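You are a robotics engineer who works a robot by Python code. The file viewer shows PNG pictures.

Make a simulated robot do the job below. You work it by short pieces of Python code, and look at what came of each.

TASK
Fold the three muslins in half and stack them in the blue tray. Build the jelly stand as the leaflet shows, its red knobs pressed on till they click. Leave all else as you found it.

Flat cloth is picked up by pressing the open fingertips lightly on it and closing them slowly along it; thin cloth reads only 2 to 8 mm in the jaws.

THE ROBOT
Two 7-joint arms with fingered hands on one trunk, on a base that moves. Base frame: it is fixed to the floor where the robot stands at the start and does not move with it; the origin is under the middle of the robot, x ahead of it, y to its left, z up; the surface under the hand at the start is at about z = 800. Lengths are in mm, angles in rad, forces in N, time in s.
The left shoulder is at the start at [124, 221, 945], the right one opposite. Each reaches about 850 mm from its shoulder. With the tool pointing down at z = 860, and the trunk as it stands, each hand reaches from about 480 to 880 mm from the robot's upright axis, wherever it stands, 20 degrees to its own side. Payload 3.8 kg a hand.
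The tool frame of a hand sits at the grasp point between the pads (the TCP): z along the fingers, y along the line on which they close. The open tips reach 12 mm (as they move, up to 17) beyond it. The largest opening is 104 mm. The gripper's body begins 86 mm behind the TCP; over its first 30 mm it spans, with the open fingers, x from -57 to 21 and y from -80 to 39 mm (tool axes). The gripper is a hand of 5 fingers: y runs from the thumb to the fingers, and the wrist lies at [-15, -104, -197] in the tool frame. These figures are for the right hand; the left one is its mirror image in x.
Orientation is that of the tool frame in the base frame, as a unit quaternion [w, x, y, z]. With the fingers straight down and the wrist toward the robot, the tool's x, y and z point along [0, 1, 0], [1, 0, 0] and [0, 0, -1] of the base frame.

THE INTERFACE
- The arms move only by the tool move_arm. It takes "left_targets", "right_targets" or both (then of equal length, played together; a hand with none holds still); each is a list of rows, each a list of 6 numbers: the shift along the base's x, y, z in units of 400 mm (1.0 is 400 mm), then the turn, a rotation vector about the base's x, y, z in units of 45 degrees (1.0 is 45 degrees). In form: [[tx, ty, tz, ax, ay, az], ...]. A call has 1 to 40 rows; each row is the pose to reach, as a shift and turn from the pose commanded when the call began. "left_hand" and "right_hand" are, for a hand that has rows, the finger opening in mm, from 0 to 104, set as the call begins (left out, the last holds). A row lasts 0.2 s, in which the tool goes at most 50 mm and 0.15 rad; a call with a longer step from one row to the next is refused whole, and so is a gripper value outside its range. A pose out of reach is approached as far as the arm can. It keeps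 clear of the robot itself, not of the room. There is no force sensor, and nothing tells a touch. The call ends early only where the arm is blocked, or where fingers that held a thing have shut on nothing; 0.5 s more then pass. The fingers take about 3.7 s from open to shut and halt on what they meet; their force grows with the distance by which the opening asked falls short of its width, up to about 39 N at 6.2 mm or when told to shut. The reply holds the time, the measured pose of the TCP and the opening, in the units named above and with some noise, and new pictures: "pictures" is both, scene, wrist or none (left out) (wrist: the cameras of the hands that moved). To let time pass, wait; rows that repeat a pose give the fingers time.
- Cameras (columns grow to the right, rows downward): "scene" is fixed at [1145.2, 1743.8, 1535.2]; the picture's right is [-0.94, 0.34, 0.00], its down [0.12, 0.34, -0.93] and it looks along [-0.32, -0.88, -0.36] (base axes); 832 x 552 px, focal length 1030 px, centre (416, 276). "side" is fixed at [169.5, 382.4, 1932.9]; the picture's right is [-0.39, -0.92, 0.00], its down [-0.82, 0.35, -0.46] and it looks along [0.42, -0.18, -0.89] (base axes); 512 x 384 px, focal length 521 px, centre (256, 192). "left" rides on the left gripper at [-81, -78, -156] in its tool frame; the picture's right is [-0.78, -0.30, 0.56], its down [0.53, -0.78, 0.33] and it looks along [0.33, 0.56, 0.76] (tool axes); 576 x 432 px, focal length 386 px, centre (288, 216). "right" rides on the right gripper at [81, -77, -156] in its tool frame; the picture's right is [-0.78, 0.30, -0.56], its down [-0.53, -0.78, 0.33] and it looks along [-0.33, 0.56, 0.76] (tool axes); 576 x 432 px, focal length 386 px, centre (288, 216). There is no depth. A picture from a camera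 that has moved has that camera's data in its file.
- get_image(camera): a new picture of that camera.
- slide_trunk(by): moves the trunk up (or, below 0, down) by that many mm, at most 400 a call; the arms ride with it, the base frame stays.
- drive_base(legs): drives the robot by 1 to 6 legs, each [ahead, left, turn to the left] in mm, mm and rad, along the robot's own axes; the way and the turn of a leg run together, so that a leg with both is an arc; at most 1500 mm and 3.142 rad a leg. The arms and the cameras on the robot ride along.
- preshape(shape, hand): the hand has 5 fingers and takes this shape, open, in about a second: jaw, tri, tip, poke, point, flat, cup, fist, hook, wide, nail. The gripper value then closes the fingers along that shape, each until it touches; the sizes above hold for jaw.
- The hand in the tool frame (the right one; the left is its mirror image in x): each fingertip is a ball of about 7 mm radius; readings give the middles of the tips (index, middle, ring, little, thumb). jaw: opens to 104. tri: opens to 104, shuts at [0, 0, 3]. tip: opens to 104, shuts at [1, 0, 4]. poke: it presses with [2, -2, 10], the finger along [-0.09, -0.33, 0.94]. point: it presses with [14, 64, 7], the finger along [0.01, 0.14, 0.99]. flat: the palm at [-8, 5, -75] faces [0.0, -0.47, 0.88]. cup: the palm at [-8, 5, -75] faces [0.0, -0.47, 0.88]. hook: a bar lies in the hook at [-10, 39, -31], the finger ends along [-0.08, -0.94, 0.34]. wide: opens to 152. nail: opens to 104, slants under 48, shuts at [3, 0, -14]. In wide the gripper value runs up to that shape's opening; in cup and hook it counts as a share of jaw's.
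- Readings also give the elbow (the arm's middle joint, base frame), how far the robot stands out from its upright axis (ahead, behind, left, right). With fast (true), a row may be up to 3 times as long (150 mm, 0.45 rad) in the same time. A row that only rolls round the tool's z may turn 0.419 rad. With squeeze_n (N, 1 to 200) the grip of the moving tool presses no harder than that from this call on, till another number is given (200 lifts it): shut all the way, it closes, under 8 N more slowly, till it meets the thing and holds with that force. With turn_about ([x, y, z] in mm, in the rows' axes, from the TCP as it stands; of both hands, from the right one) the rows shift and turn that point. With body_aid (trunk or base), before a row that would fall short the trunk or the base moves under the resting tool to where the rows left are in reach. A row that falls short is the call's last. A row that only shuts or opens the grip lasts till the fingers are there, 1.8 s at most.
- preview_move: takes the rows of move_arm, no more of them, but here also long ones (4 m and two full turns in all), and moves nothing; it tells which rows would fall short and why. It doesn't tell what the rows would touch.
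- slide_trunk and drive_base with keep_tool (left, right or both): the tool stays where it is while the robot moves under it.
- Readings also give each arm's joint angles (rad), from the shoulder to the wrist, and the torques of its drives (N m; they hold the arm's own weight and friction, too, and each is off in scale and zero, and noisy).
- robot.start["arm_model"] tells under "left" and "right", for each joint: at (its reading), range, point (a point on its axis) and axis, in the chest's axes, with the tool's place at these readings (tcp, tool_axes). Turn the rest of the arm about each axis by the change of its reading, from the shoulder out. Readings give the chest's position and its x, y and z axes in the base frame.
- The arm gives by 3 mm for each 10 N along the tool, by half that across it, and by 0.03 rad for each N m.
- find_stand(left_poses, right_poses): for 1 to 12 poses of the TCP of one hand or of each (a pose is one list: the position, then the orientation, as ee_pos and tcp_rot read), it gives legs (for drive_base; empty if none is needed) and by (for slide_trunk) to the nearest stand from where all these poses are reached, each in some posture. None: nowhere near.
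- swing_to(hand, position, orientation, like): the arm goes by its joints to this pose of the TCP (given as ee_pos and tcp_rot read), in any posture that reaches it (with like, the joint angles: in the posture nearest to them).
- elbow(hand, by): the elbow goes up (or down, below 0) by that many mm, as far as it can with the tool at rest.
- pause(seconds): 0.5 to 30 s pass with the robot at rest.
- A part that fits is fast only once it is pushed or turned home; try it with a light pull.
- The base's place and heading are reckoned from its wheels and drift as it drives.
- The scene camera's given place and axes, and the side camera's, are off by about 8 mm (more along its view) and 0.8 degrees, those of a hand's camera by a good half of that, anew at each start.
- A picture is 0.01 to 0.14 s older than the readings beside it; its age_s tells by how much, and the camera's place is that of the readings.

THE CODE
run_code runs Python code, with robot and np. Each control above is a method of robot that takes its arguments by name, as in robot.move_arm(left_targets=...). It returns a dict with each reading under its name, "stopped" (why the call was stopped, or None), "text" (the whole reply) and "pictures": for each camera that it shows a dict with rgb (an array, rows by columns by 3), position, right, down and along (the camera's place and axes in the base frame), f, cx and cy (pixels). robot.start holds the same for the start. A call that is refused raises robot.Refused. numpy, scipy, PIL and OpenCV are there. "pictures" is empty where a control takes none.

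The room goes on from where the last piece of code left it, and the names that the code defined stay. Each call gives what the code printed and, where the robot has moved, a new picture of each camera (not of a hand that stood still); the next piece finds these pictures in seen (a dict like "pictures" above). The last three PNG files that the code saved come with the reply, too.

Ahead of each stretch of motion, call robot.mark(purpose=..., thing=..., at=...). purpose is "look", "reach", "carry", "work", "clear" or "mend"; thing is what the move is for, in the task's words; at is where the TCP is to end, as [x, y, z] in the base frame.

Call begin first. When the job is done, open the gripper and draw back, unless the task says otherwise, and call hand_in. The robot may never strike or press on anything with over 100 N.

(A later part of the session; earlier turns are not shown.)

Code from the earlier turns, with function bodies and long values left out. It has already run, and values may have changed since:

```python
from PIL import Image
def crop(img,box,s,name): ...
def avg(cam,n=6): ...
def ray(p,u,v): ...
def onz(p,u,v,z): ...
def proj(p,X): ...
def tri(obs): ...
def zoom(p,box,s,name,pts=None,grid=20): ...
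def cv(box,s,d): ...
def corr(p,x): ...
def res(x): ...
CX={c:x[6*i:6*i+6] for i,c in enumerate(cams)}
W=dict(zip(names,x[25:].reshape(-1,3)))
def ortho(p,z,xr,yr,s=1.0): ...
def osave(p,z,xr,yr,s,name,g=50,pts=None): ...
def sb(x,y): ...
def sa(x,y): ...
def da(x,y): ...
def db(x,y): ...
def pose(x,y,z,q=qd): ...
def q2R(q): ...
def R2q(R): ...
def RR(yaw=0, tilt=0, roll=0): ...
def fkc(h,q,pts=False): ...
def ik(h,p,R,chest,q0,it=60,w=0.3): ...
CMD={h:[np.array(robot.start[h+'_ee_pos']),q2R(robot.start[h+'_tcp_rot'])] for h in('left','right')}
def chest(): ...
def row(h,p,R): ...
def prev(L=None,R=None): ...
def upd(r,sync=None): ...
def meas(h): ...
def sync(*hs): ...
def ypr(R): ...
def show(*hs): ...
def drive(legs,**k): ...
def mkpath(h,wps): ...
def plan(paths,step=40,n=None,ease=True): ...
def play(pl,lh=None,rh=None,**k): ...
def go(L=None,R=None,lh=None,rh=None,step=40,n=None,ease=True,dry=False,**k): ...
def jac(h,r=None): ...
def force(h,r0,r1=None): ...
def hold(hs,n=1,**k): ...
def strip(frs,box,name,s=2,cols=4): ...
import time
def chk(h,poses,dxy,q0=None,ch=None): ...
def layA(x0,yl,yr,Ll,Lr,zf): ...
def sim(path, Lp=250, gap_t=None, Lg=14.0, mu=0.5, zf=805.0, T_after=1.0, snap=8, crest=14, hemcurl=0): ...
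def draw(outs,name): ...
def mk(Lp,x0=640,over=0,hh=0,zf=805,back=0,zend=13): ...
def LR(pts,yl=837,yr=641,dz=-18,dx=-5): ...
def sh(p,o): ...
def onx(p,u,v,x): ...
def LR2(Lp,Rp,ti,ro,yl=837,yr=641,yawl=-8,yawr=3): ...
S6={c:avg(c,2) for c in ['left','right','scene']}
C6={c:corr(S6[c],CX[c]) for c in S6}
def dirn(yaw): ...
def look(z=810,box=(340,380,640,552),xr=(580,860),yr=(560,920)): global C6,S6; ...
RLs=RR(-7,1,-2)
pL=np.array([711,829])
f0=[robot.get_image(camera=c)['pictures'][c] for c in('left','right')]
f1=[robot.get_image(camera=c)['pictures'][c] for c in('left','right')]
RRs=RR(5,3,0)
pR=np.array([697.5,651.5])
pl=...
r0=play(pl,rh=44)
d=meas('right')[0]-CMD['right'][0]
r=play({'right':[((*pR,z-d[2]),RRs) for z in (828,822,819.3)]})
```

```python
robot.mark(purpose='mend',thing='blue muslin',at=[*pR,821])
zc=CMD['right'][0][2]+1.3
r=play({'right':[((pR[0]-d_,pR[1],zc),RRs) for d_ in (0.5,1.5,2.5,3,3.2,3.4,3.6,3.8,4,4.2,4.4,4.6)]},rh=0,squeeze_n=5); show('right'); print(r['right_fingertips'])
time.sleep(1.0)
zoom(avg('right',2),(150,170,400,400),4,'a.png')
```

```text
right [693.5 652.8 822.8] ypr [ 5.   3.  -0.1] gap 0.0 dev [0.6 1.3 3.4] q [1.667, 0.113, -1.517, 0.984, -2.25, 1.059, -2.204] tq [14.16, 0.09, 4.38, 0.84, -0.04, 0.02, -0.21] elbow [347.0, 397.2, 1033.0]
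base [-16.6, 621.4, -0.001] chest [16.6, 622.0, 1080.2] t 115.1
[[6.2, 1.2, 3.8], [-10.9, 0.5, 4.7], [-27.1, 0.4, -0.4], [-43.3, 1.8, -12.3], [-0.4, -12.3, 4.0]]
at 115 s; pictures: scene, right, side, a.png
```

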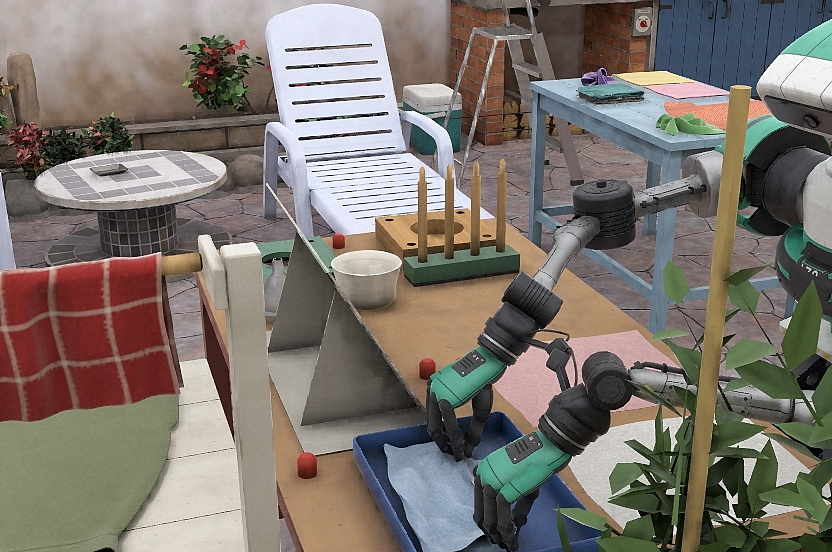

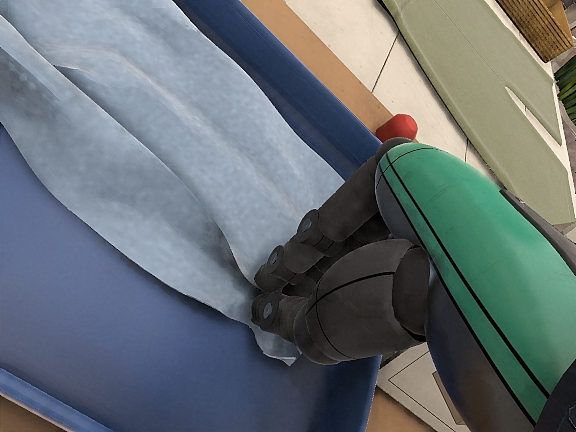

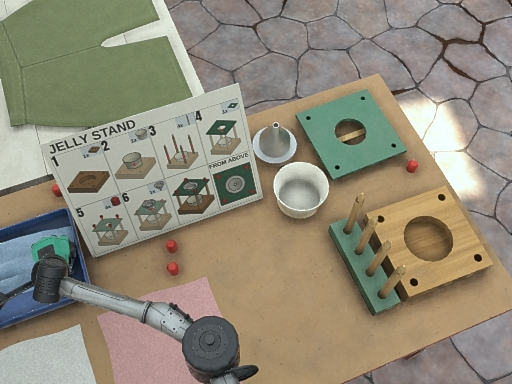

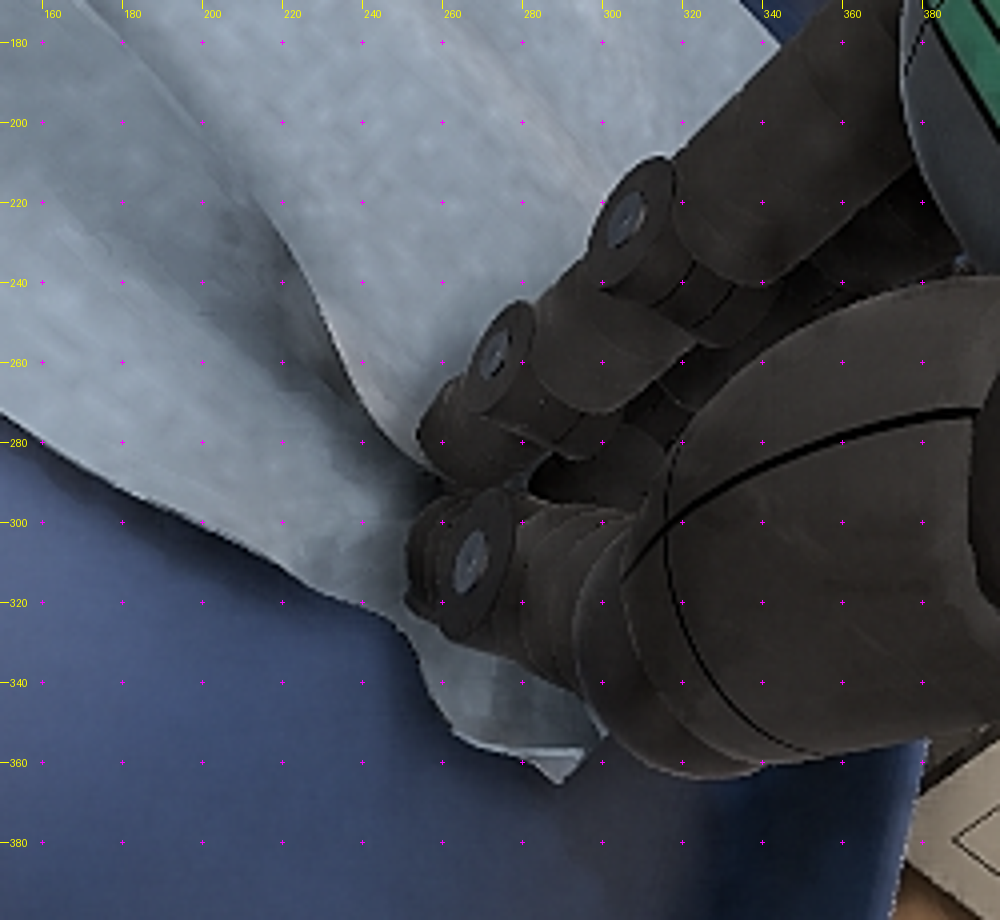

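```python
robot.mark(purpose='mend',thing='blue muslin',at=[715,651,880])
sync()
r=go([((712,829,835),RLs),((724,830,880),RR(-7,5,-2))],[((695,652,835),RRs),((715,651,880),RR(5,5,0))],step=10,squeeze_n=10); show(); print(r['left_fingertips'],r['right_fingertips'])
zoom(avg('scene',2),(340,340,640,552),4,'a.png')
```

```text
left [723.1 829.9 880.7] ypr [-6.7  5.2 -2. ] gap 0.0 dev [-0.9 -0.1  0.7] q [1.463, 0.585, -0.979, 1.176, 0.927, -1.103, 0.374] tq [14.92, 1.03, 10.93, 3.75, -0.34, 0.43, 0.09] elbow [304.0, 984.0, 1002.0]
right [714.5 650.3 876.7] ypr [5.1 4.9 0.1] gap 0.0 dev [-0.5 -0.7 -3.3] q [1.744, 0.082, -1.478, 0.901, -2.197, 1.073, -2.288] tq [17.96, 0.68, 5.82, 0.53, -0.52, -0.67, -0.24] elbow [349.1, 406.1, 1057.1]
base [-16.6, 621.4, -0.001] chest [17.1, 622.0, 1080.9] t 118.0
[[-6.1, 3.9, 3.6], [11.6, 0.8, 3.2], [27.2, -0.9, -0.1], [42.5, 2.2, -12.0], [0.6, -8.8, 3.3]] [[5.0, 3.9, 4.1], [-10.9, 0.5, 4.7], [-27.1, 0.4, -0.4], [-43.3, 1.8, -12.3], [1.0, -9.0, 3.4]]
at 118 s; pictures: scene, right, left, side, a.png
```

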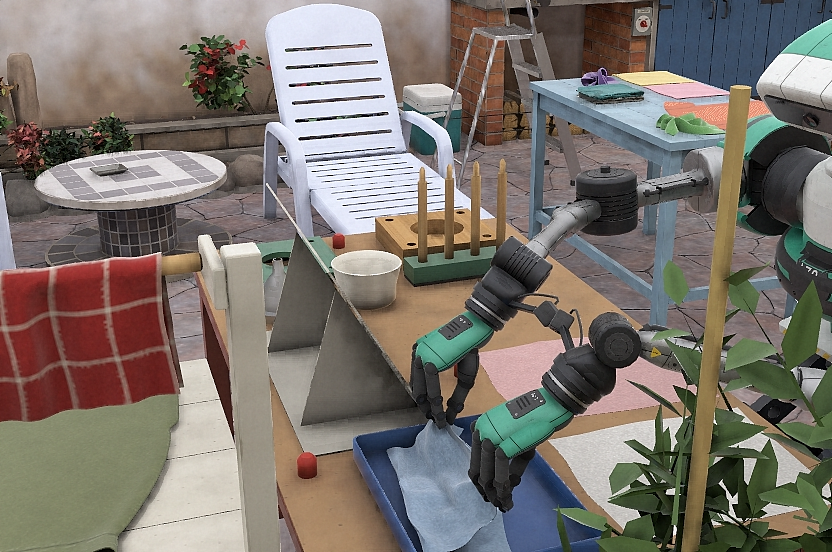

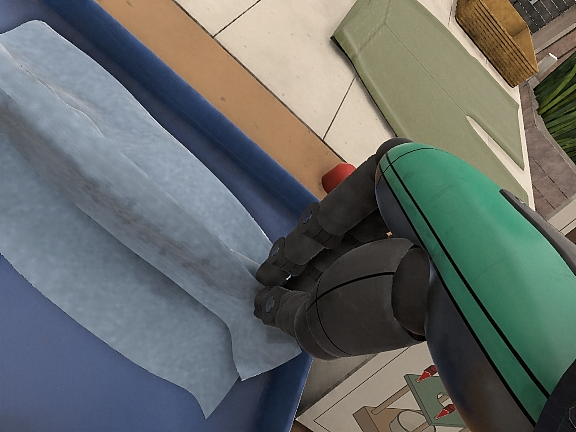

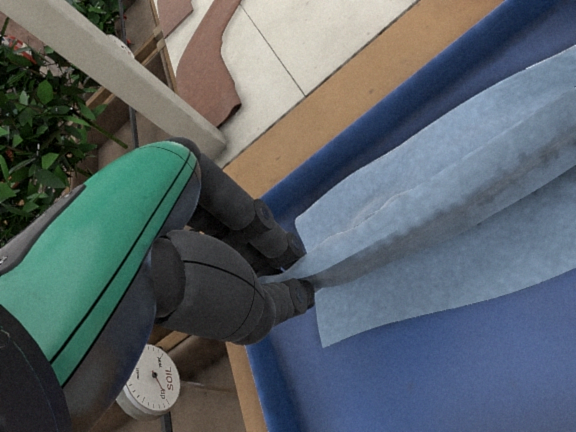

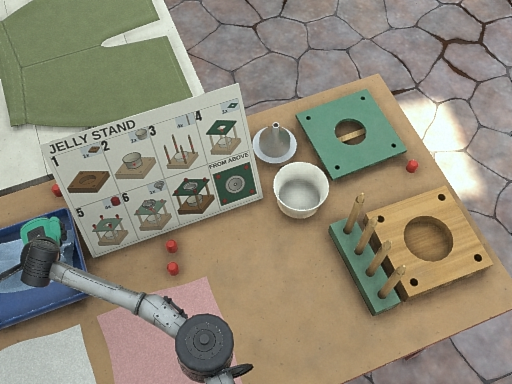

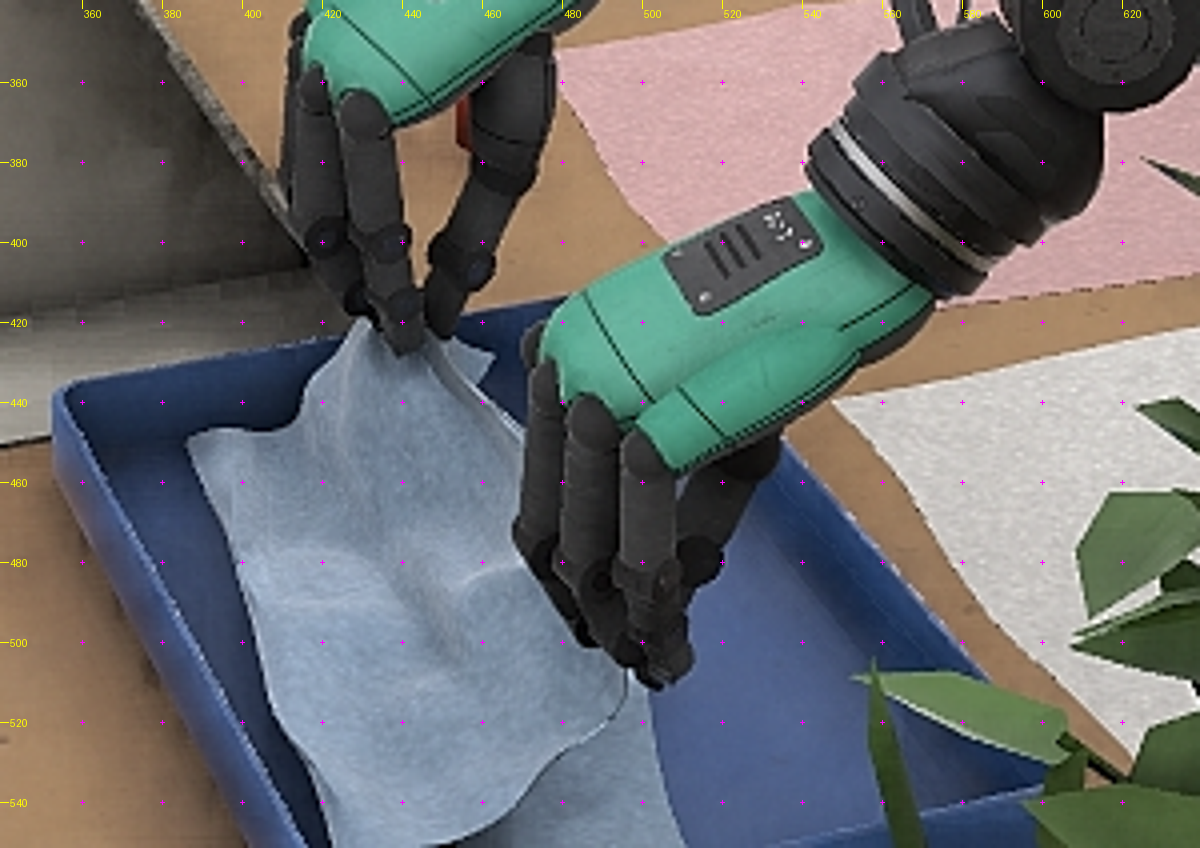

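```python
RLc=RR(yaw=-7,tilt=10,roll=-2); RRc=RR(yaw=5,tilt=10,roll=1)
Lw=[((745,832,950),RR(-7,13,-2)),((730,825,1060),RR(-7,15,-2)),((670,775,1150),RLc)]; Rw=[((741,649,947),RR(5,13,0)),((728,638,1058),RR(5,15,1)),((670,587,1150),RRc)]
t=go(Lw,Rw,dry=True,step=28)
if 'every row' in t:
    robot.mark(purpose='mend',thing='blue muslin',at=[600,200,1150])
    r=go(Lw,Rw,step=28); show()
    if not r['stopped']:
        r=drive([[-70,-380,0]]); show(); print(r['left_fingertips'],r['right_fingertips']); time.sleep(2)
S6={c:avg(c,2) for c in ['left','right','scene','side']}
C6={c:corr(S6[c],CX[c]) for c in S6}
zoom(S6['scene'],(340,90,640,352),4,'a.png')
```

```text
12 rows: every row is in reach
left fingertips at the last pose, as now bent (base frame): [[673.0, 768.0, 1148.0], [672.0, 786.0, 1147.0], [672.0, 802.0, 1150.0], [674.0, 818.0, 1161.0], [661.0, 776.0, 1146.0]]
right fingertips at the last pose, as now bent (base frame): [[674.0, 592.0, 1144.0], [672.0, 576.0, 1142.0], [672.0, 560.0, 1147.0], [673.0, 544.0, 1159.0], [661.0, 587.0, 1143.0]]
left [ 668.3  775.5 1151. ] ypr [-6.7 10.8 -1.9] gap 0.0 dev [-1.7  0.5  1. ] q [1.901, 0.475, -0.887, 1.229, 0.976, -1.536, 0.459] tq [14.99, -0.18, 9.5, 1.57, -0.57, 0.41, -0.09] elbow [323.1, 956.0, 1115.0]
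right [ 669.2  586.7 1147.3] ypr [ 5.  10.   1.1] gap 0.0 dev [-0.8 -0.3 -2.7] q [2.122, 0.267, -1.267, 1.08, -2.011, 1.422, -2.436] tq [16.82, 1.69, 6.02, -0.76, -0.59, -0.55, -0.26] elbow [328.0, 351.0, 1169.2]
base [-16.6, 621.4, -0.001] chest [17.3, 622.0, 1079.7] t 121.1
left [ 600.5  392.2 1150.6] ypr [-6.8 10.1 -1.9] gap 0.0 dev [0. 0. 0.] q [1.904, 0.469, -0.887, 1.215, 0.981, -1.541, 0.452] tq [14.72, -0.05, 9.28, 1.93, -0.75, 0.43, -0.05] elbow [256.0, 572.9, 1115.9]
right [ 600.4  203.8 1146.9] ypr [5.  9.9 1. ] gap 0.0 dev [0. 0. 0.] q [2.122, 0.265, -1.269, 1.077, -2.009, 1.422, -2.436] tq [16.55, 2.09, 6.23, -0.31, -0.66, -0.69, -0.21] elbow [257.9, -31.1, 1168.9]
base [-92.5, 242.4, -0.005] chest [-51.5, 240.4, 1079.6] t 124.4
[[-6.7, 4.2, 5.2], [11.6, 0.8, 3.2], [27.2, -0.9, -0.1], [42.5, 2.2, -12.0], [0.6, -8.8, 3.3]] [[5.0, 3.9, 4.1], [-10.9, 0.5, 4.7], [-27.1, 0.4, -0.4], [-43.3, 1.8, -12.3], [1.0, -9.0, 3.4]]
at 125 s; pictures: scene, right, left, side, a.png
```

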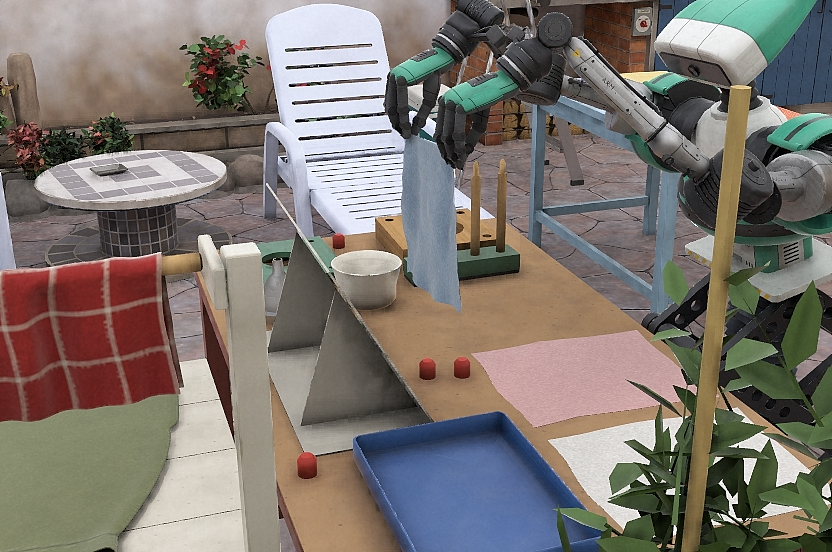

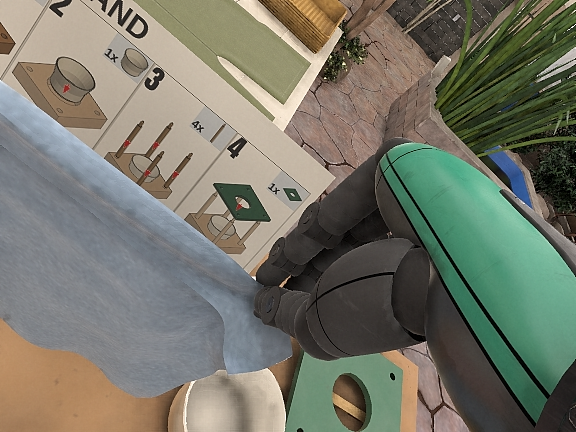

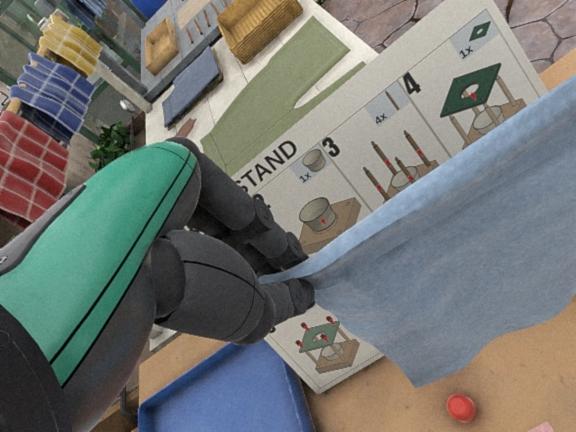

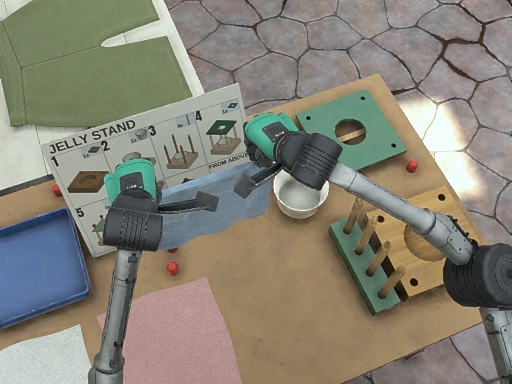

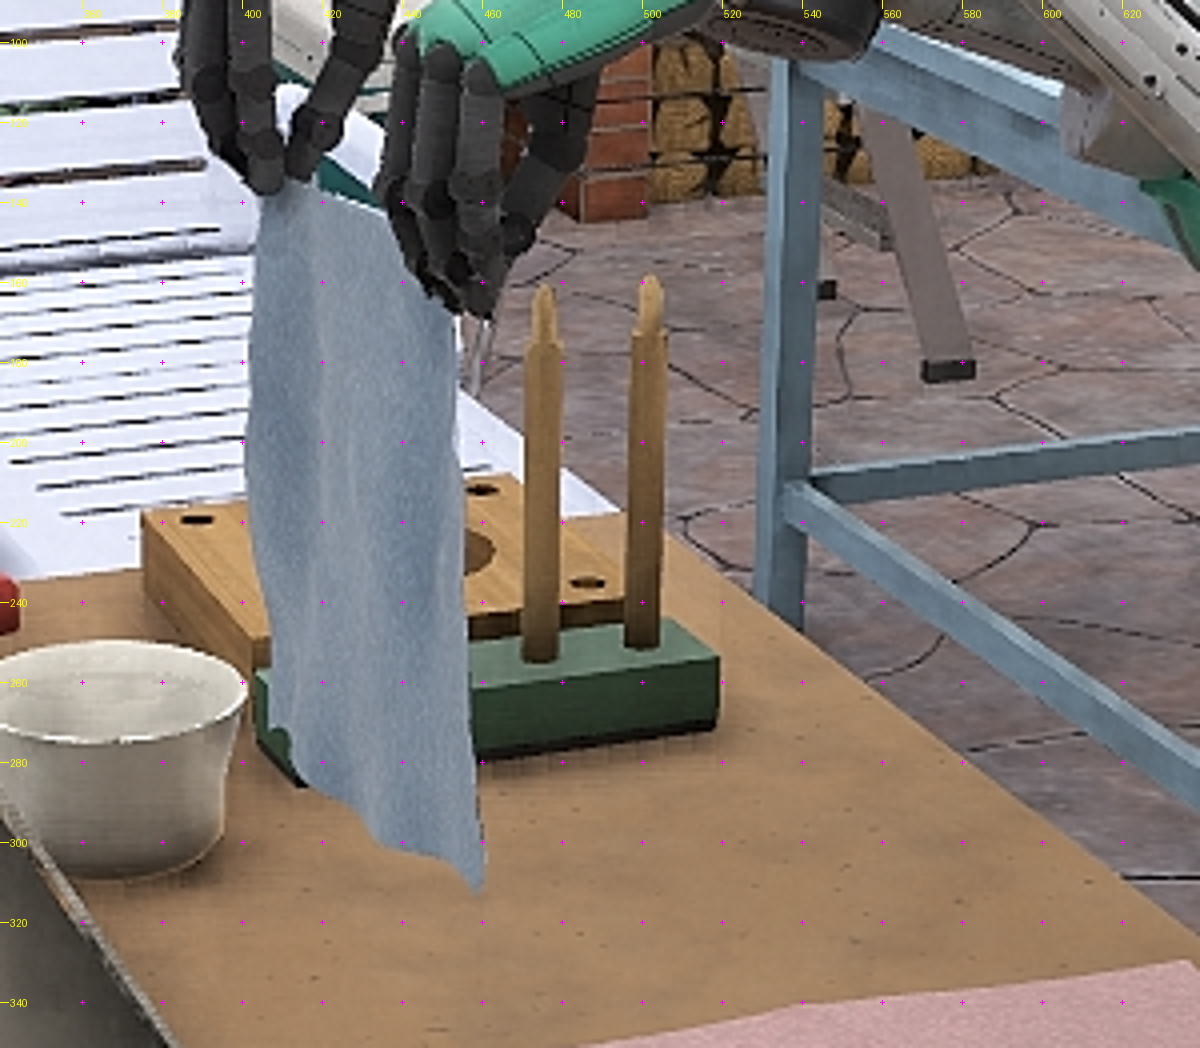

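```python
oL=onz(C6['left'],458,405,825.5)-W['k2']; print('drift L',oL.round(1))
oR=onz(C6['right'],392.5,377,825.5)-W['ph_fr']; print('drift R',oR.round(1))
print(tri([(C6['scene'],459.5,312.5),(sh(C6['left'],oL),417,387)]))
print(tri([(C6['scene'],407,271),(sh(C6['right'],oR),150,397)]))
print([onx(C6['scene'],*uv,598).round() for uv in [(415,286),(436,301),(450,305)]])
Image.fromarray(np.hstack([S6['left']['rgb'],S6['right']['rgb']])).save('b.png')
```

```text
drift L [1.1 1.8 0.1]
drift R [-4.6 14.2  0. ]
(array([601.70600294, 414.84311399, 909.23062288]), [array([0.1, 0. ]), array([-0. , -0.2])])
(array([604.45839239, 167.14130964, 889.42615625]), [array([-3.1, -1.2]), array([-5.7,  4.2])])
[array([598., 205., 873.]), array([598., 305., 884.]), array([598., 366., 902.])]
at 125 s; pictures: b.png
```

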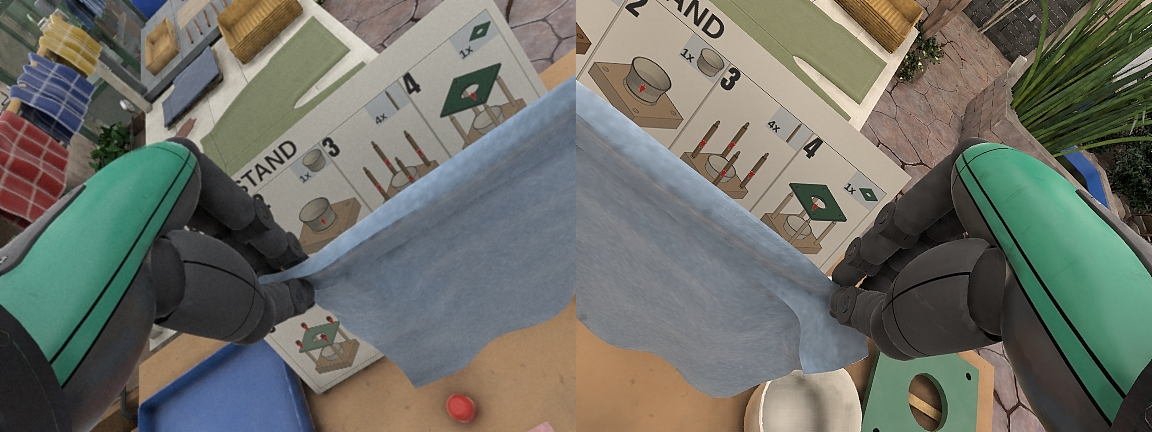

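```python
prof=[(596,30,10),(590,9,10),(574,-3,9),(538,-20,8),(498,-53,6),(450,-102,4),(400,-157,2)]
Lw=[((x,314,1041+dz),RR(-8,t,-2)) for x,dz,t in prof]+[((345,314,838),RR(-8,0,-2)),((335,314,826),RR(-8,0,-2)),((343,314,818),RR(-8,0,-2))]
Rw=[((x,126,1068+dz),RR(5,t,1)) for x,dz,t in prof]+[((325,126,848),RR(5,0,1)),((308,126,832),RR(5,0,1)),((320,126,818),RR(5,0,1))]
t=go(Lw,Rw,dry=True,step=20)
if 'every row' in t:
    robot.mark(purpose='mend',thing='blue muslin',at=list(Rw[-1][0]))
    r=go(Lw[:1],Rw[:1],step=20); time.sleep(1.5)
    r=go(Lw[1:],Rw[1:],step=17); show()
    zoom(avg('scene',2),(380,200,660,380),4,'a.png')
```

```text
28 rows: right hand would fall short: row 26, 27 (row 26: joint 4 at its end (1 is at the shoulder); short by 21.0 mm and 0.0 rad; another posture of the arm reaches the last pose; with body_aid the robot looks for a place from which the rows are in reach)
left fingertips at the last pose, as now bent (base frame): [[346.0, 308.0, 813.0], [346.0, 325.0, 814.0], [346.0, 341.0, 817.0], [351.0, 357.0, 828.0], [334.0, 315.0, 815.0]]
right fingertips at the last pose, as now bent (base frame): [[323.0, 132.0, 814.0], [322.0, 116.0, 813.0], [322.0, 100.0, 818.0], [326.0, 84.0, 830.0], [311.0, 127.0, 815.0]]
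at 125 s; pictures: scene, side
```

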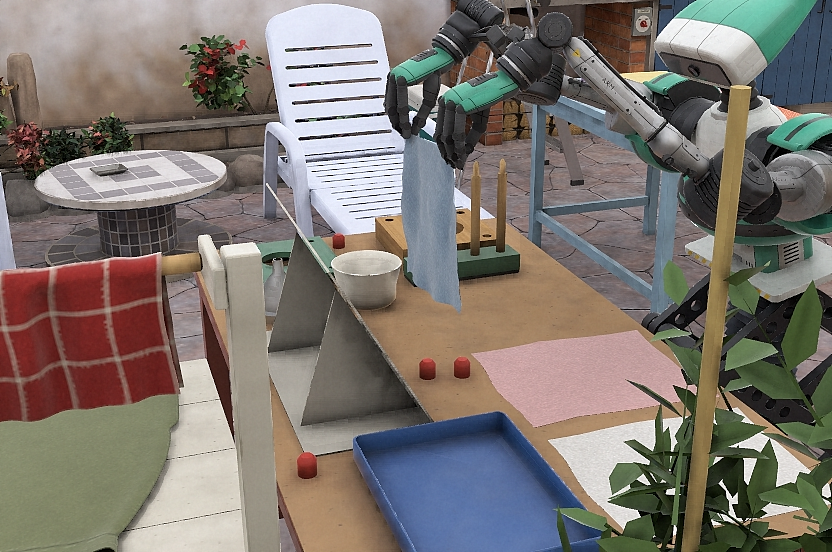

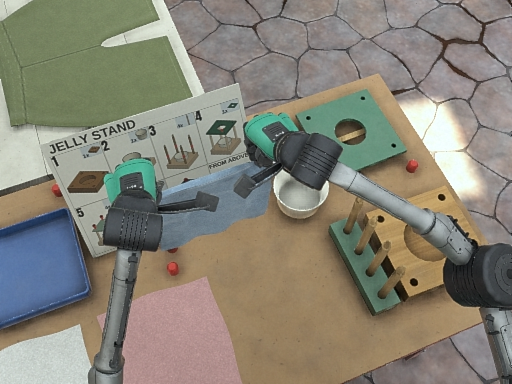

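```python
prof=[(603,30,10),(597,9,10),(581,-3,9),(545,-20,8),(505,-53,6),(457,-102,3),(407,-157,-1)]
Lw=[((x,316,1041+dz),RR(-8,t,-2)) for x,dz,t in prof]+[((354,316,838),RR(-8,-4,-2)),((344,316,826),RR(-8,-5,-2)),((351,316,818),RR(-8,-3,-2))]
Rw=[((x,128,1068+dz),RR(5,t,1)) for x,dz,t in prof]+[((334,128,848),RR(5,-5,1)),((318,128,832),RR(5,-6,1)),((329,128,818),RR(5,-3,1))]
t=go(Lw,Rw,dry=True,step=20)
if 'every row' in t:
    robot.mark(purpose='mend',thing='blue muslin',at=list(Rw[-1][0]))
    r=go(Lw[:1],Rw[:1],step=20); time.sleep(1.5)
    r=go(Lw[1:],Rw[1:],step=17); show()
    zoom(avg('scene',2),(380,200,660,380),4,'a.png')
```

```text
28 rows: every row is in reach
left fingertips at the last pose, as now bent (base frame): [[354.0, 310.0, 813.0], [353.0, 327.0, 814.0], [354.0, 343.0, 817.0], [360.0, 359.0, 828.0], [342.0, 317.0, 815.0]]
right fingertips at the last pose, as now bent (base frame): [[332.0, 134.0, 814.0], [331.0, 118.0, 813.0], [331.0, 102.0, 818.0], [335.0, 86.0, 829.0], [320.0, 129.0, 816.0]]
left [351.1 316.  818.1] ypr [-7.8 -3.2 -1.8] gap 0.0 dev [0.1 0.  0.1] q [1.192, 0.836, -1.148, 2.335, 0.695, -1.56, 1.189] tq [9.13, 0.69, 10.01, 2.21, -0.78, 0.02, -0.05] elbow [172.0, 660.0, 955.1]
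right [327.9 128.7 818.6] ypr [ 4.9 -3.5  0.9] gap 0.0 dev [-1.1  0.7  0.6] q [1.552, 1.031, -1.508, 2.447, -2.342, 1.422, -1.768] tq [9.03, 1.65, 5.75, 0.74, -0.63, -0.28, -0.19] elbow [156.1, -215.9, 1027.1]
base [-92.5, 242.4, -0.005] chest [-51.6, 241.0, 1078.8] t 133.6
at 134 s; pictures: scene, right, left, side, a.png
```

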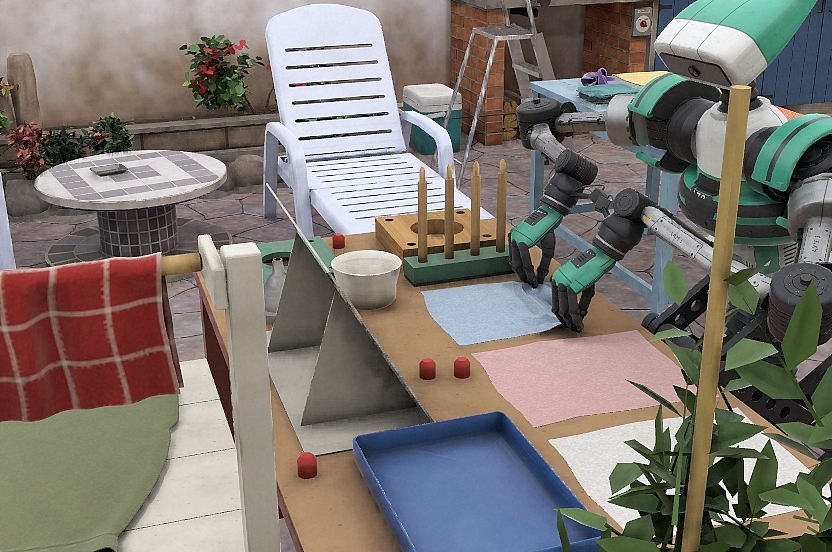

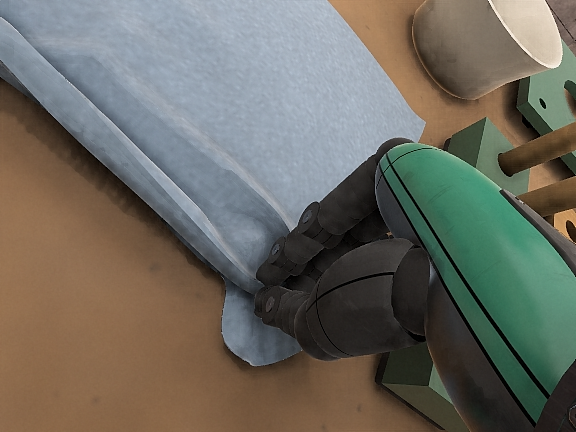

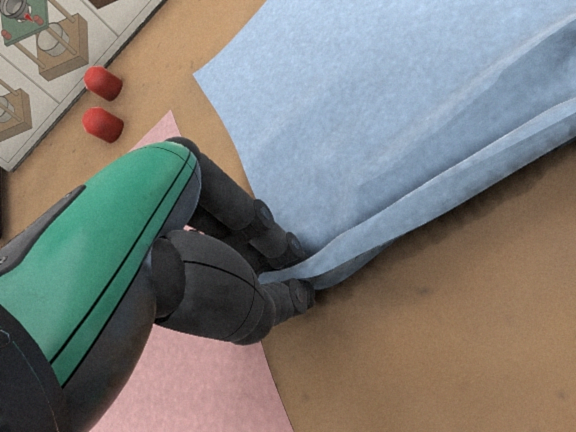

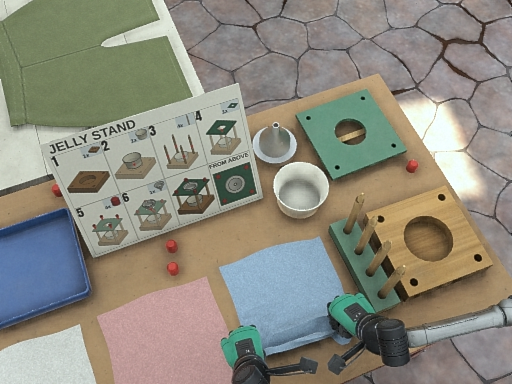

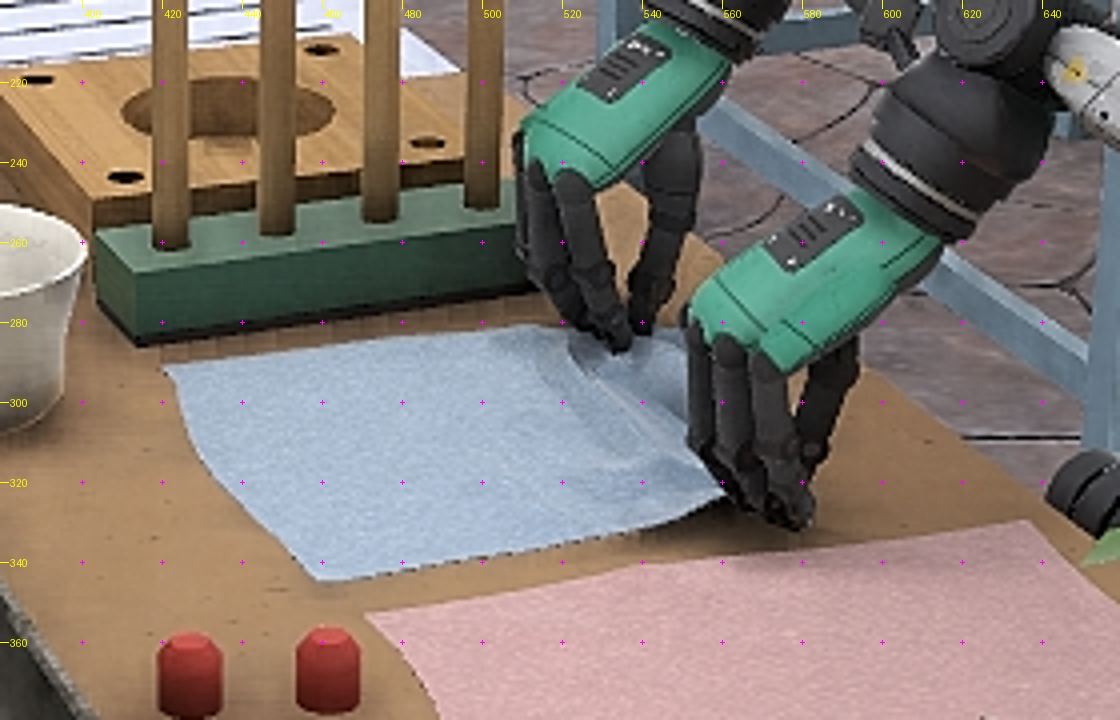

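```python
S6={c:avg(c,4) for c in ['left','right','scene','side']}
C6={c:corr(S6[c],CX[c]) for c in S6}
zoom(S6['left'],(170,0,400,200),5,'a.png')
zoom(S6['scene'],(405,275,525,355),10,'b.png')
osave(C6['side'],798,(200,620),(0,400),2.2,'c.png',g=20)
```

```text
at 134 s; pictures: a.png, b.png, c.png
```

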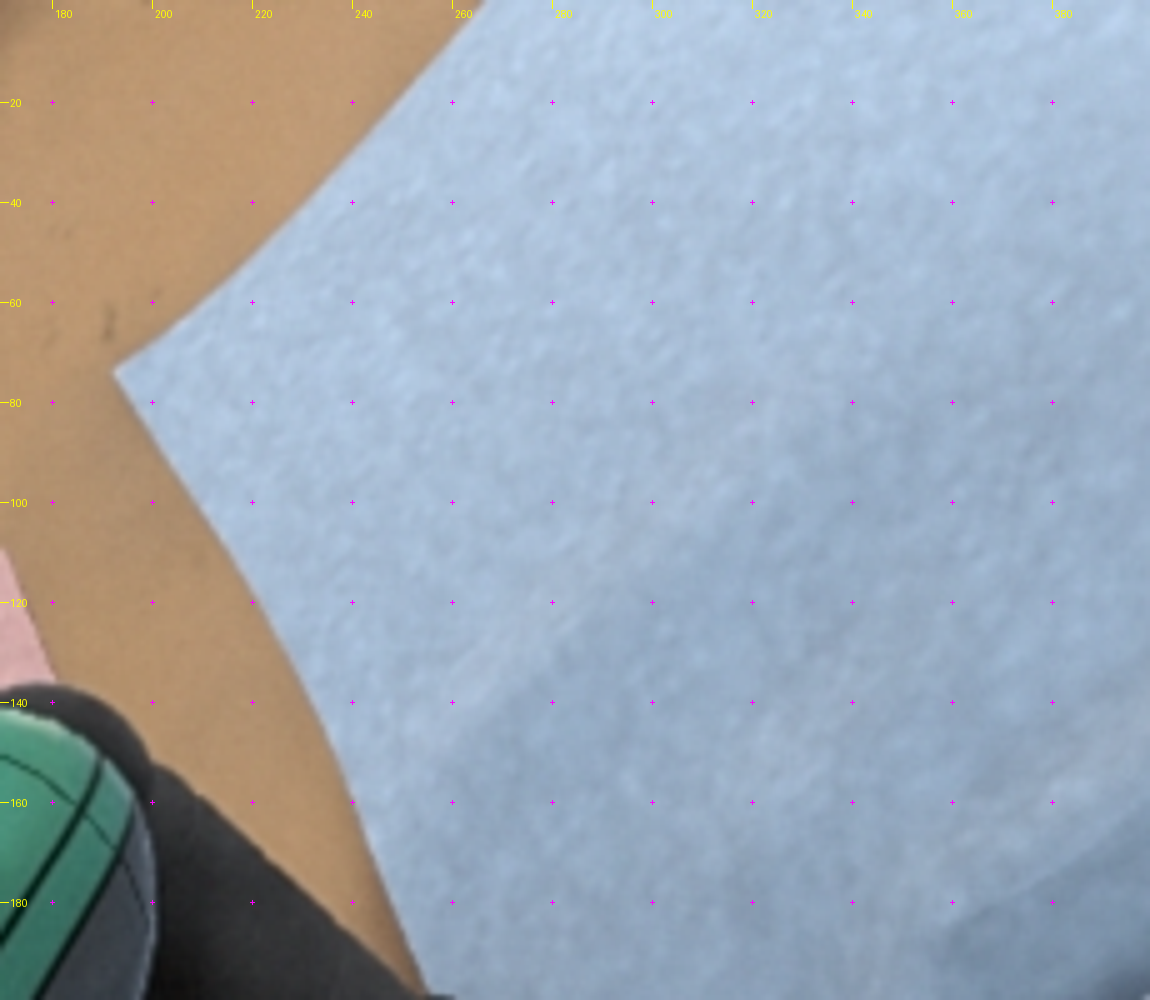

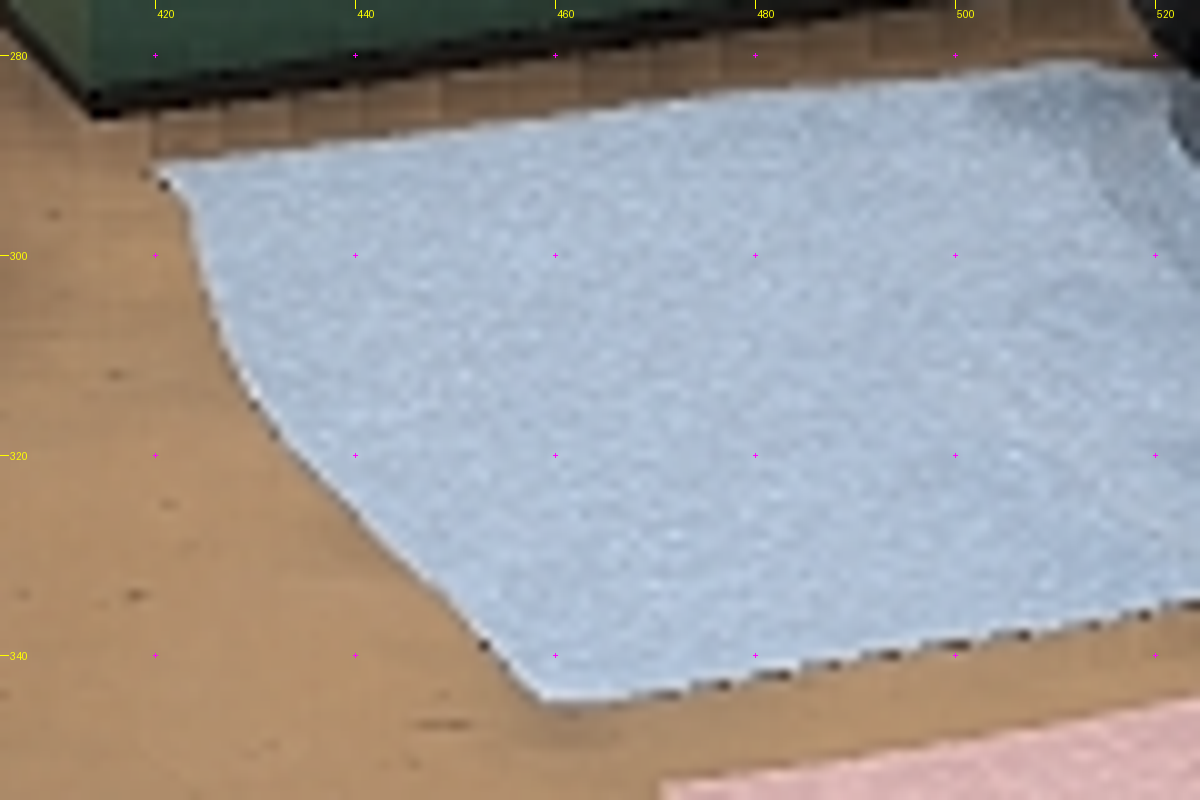

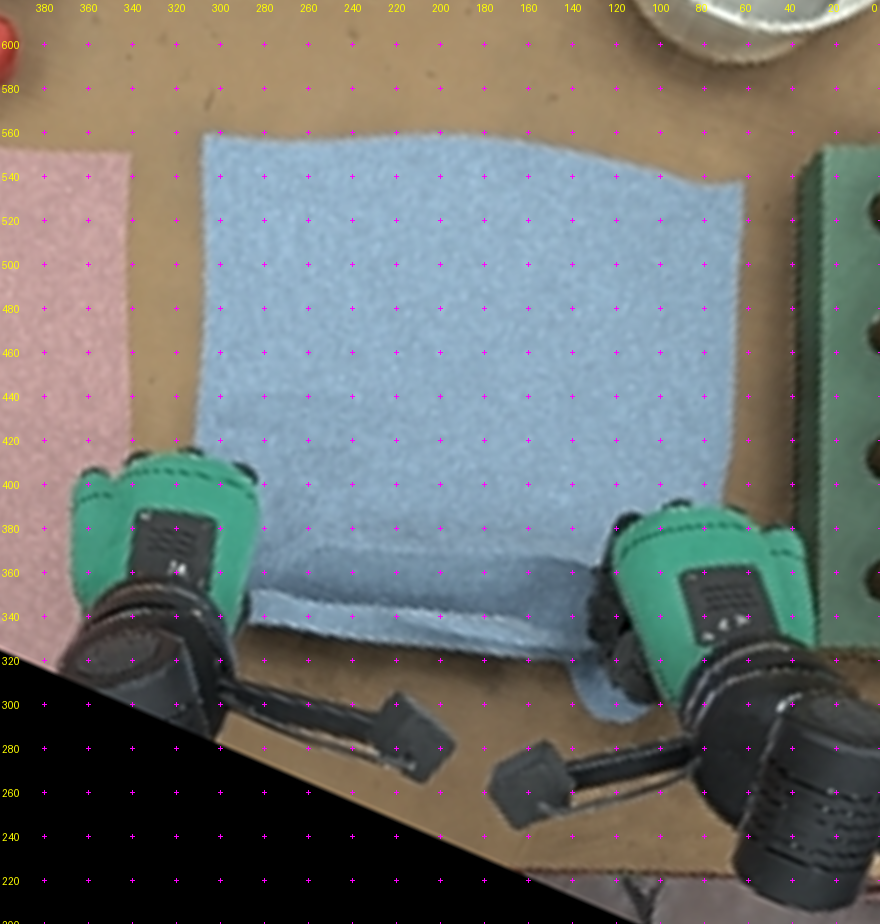

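```python
robot.mark(purpose='clear',thing='blue muslin',at=[390,110,860])
Lp=[(350,817),(348,817),(346,817),(344,817.5),(343,819),(343,826),(346,842),(360,858),(385,866),(404,866)]
Rp=[(328,817),(326,817),(324,817),(323,817.5),(322,819),(322,826),(326,842),(342,858),(368,866),(390,866)]
yl=[316]*6+[314,308,296,288]; yr=[128]*6+[126,121,112,106]
ti=[-3,-3,-3,-4,-4,-4,-4,-2,0,0]
pl={'left':[((x,y,z),RR(-9,t,-2)) for (x,z),y,t in zip(Lp,yl,ti)],'right':[((x,y,z),RR(4,t,1)) for (x,z),y,t in zip(Rp,yr,ti)]}
t=prev(pl['left'],pl['right']);print(t[:200])
if 'every row' in t:
    r=play(pl,lh=64,rh=64); show()
    S6={c:avg(c,3) for c in ['left','right','scene','side']}
    C6={c:corr(S6[c],CX[c]) for c in S6}
    zoom(S6['scene'],(400,240,640,360),5,'a.png')
    osave(C6['side'],798,(200,620),(0,400),2.2,'b.png',g=20)
    osave(C6['scene'],798,(200,620),(0,400),2.2,'c.png',g=20)
```

```text
every row is in reach
left fingertips at the last pose, as now bent (base frame): [[407.0, 282.0, 862.0], [407.0, 299.0, 861.0], [407.0, 315.0, 865.0], [413.0, 331.0, 876.0], [395.0, 290.0, 863.0]]
ri
left [404.3 289.  865.7] ypr [-9.1 -0.  -2. ] gap 65.9 dev [ 0.3  1.  -0.3] q [1.306, 0.688, -1.098, 2.166, 0.74, -1.587, 1.1] tq [10.05, 0.58, 10.92, 2.67, -0.9, 0.26, 0.09] elbow [207.9, 625.9, 966.0]
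right [389.7 107.1 866.8] ypr [4.2 0.  0.8] gap 64.7 dev [-0.3  1.1  0.8] q [1.651, 1.051, -1.435, 2.307, -2.22, 1.368, -1.918] tq [9.81, 1.67, 6.99, 0.61, -0.74, -0.42, -0.17] elbow [155.1, -220.1, 1048.0]
base [-92.5, 242.4, -0.005] chest [-51.8, 241.0, 1079.6] t 136.3
at 136 s; pictures: scene, right, left, side, a.png, b.png, c.png
```

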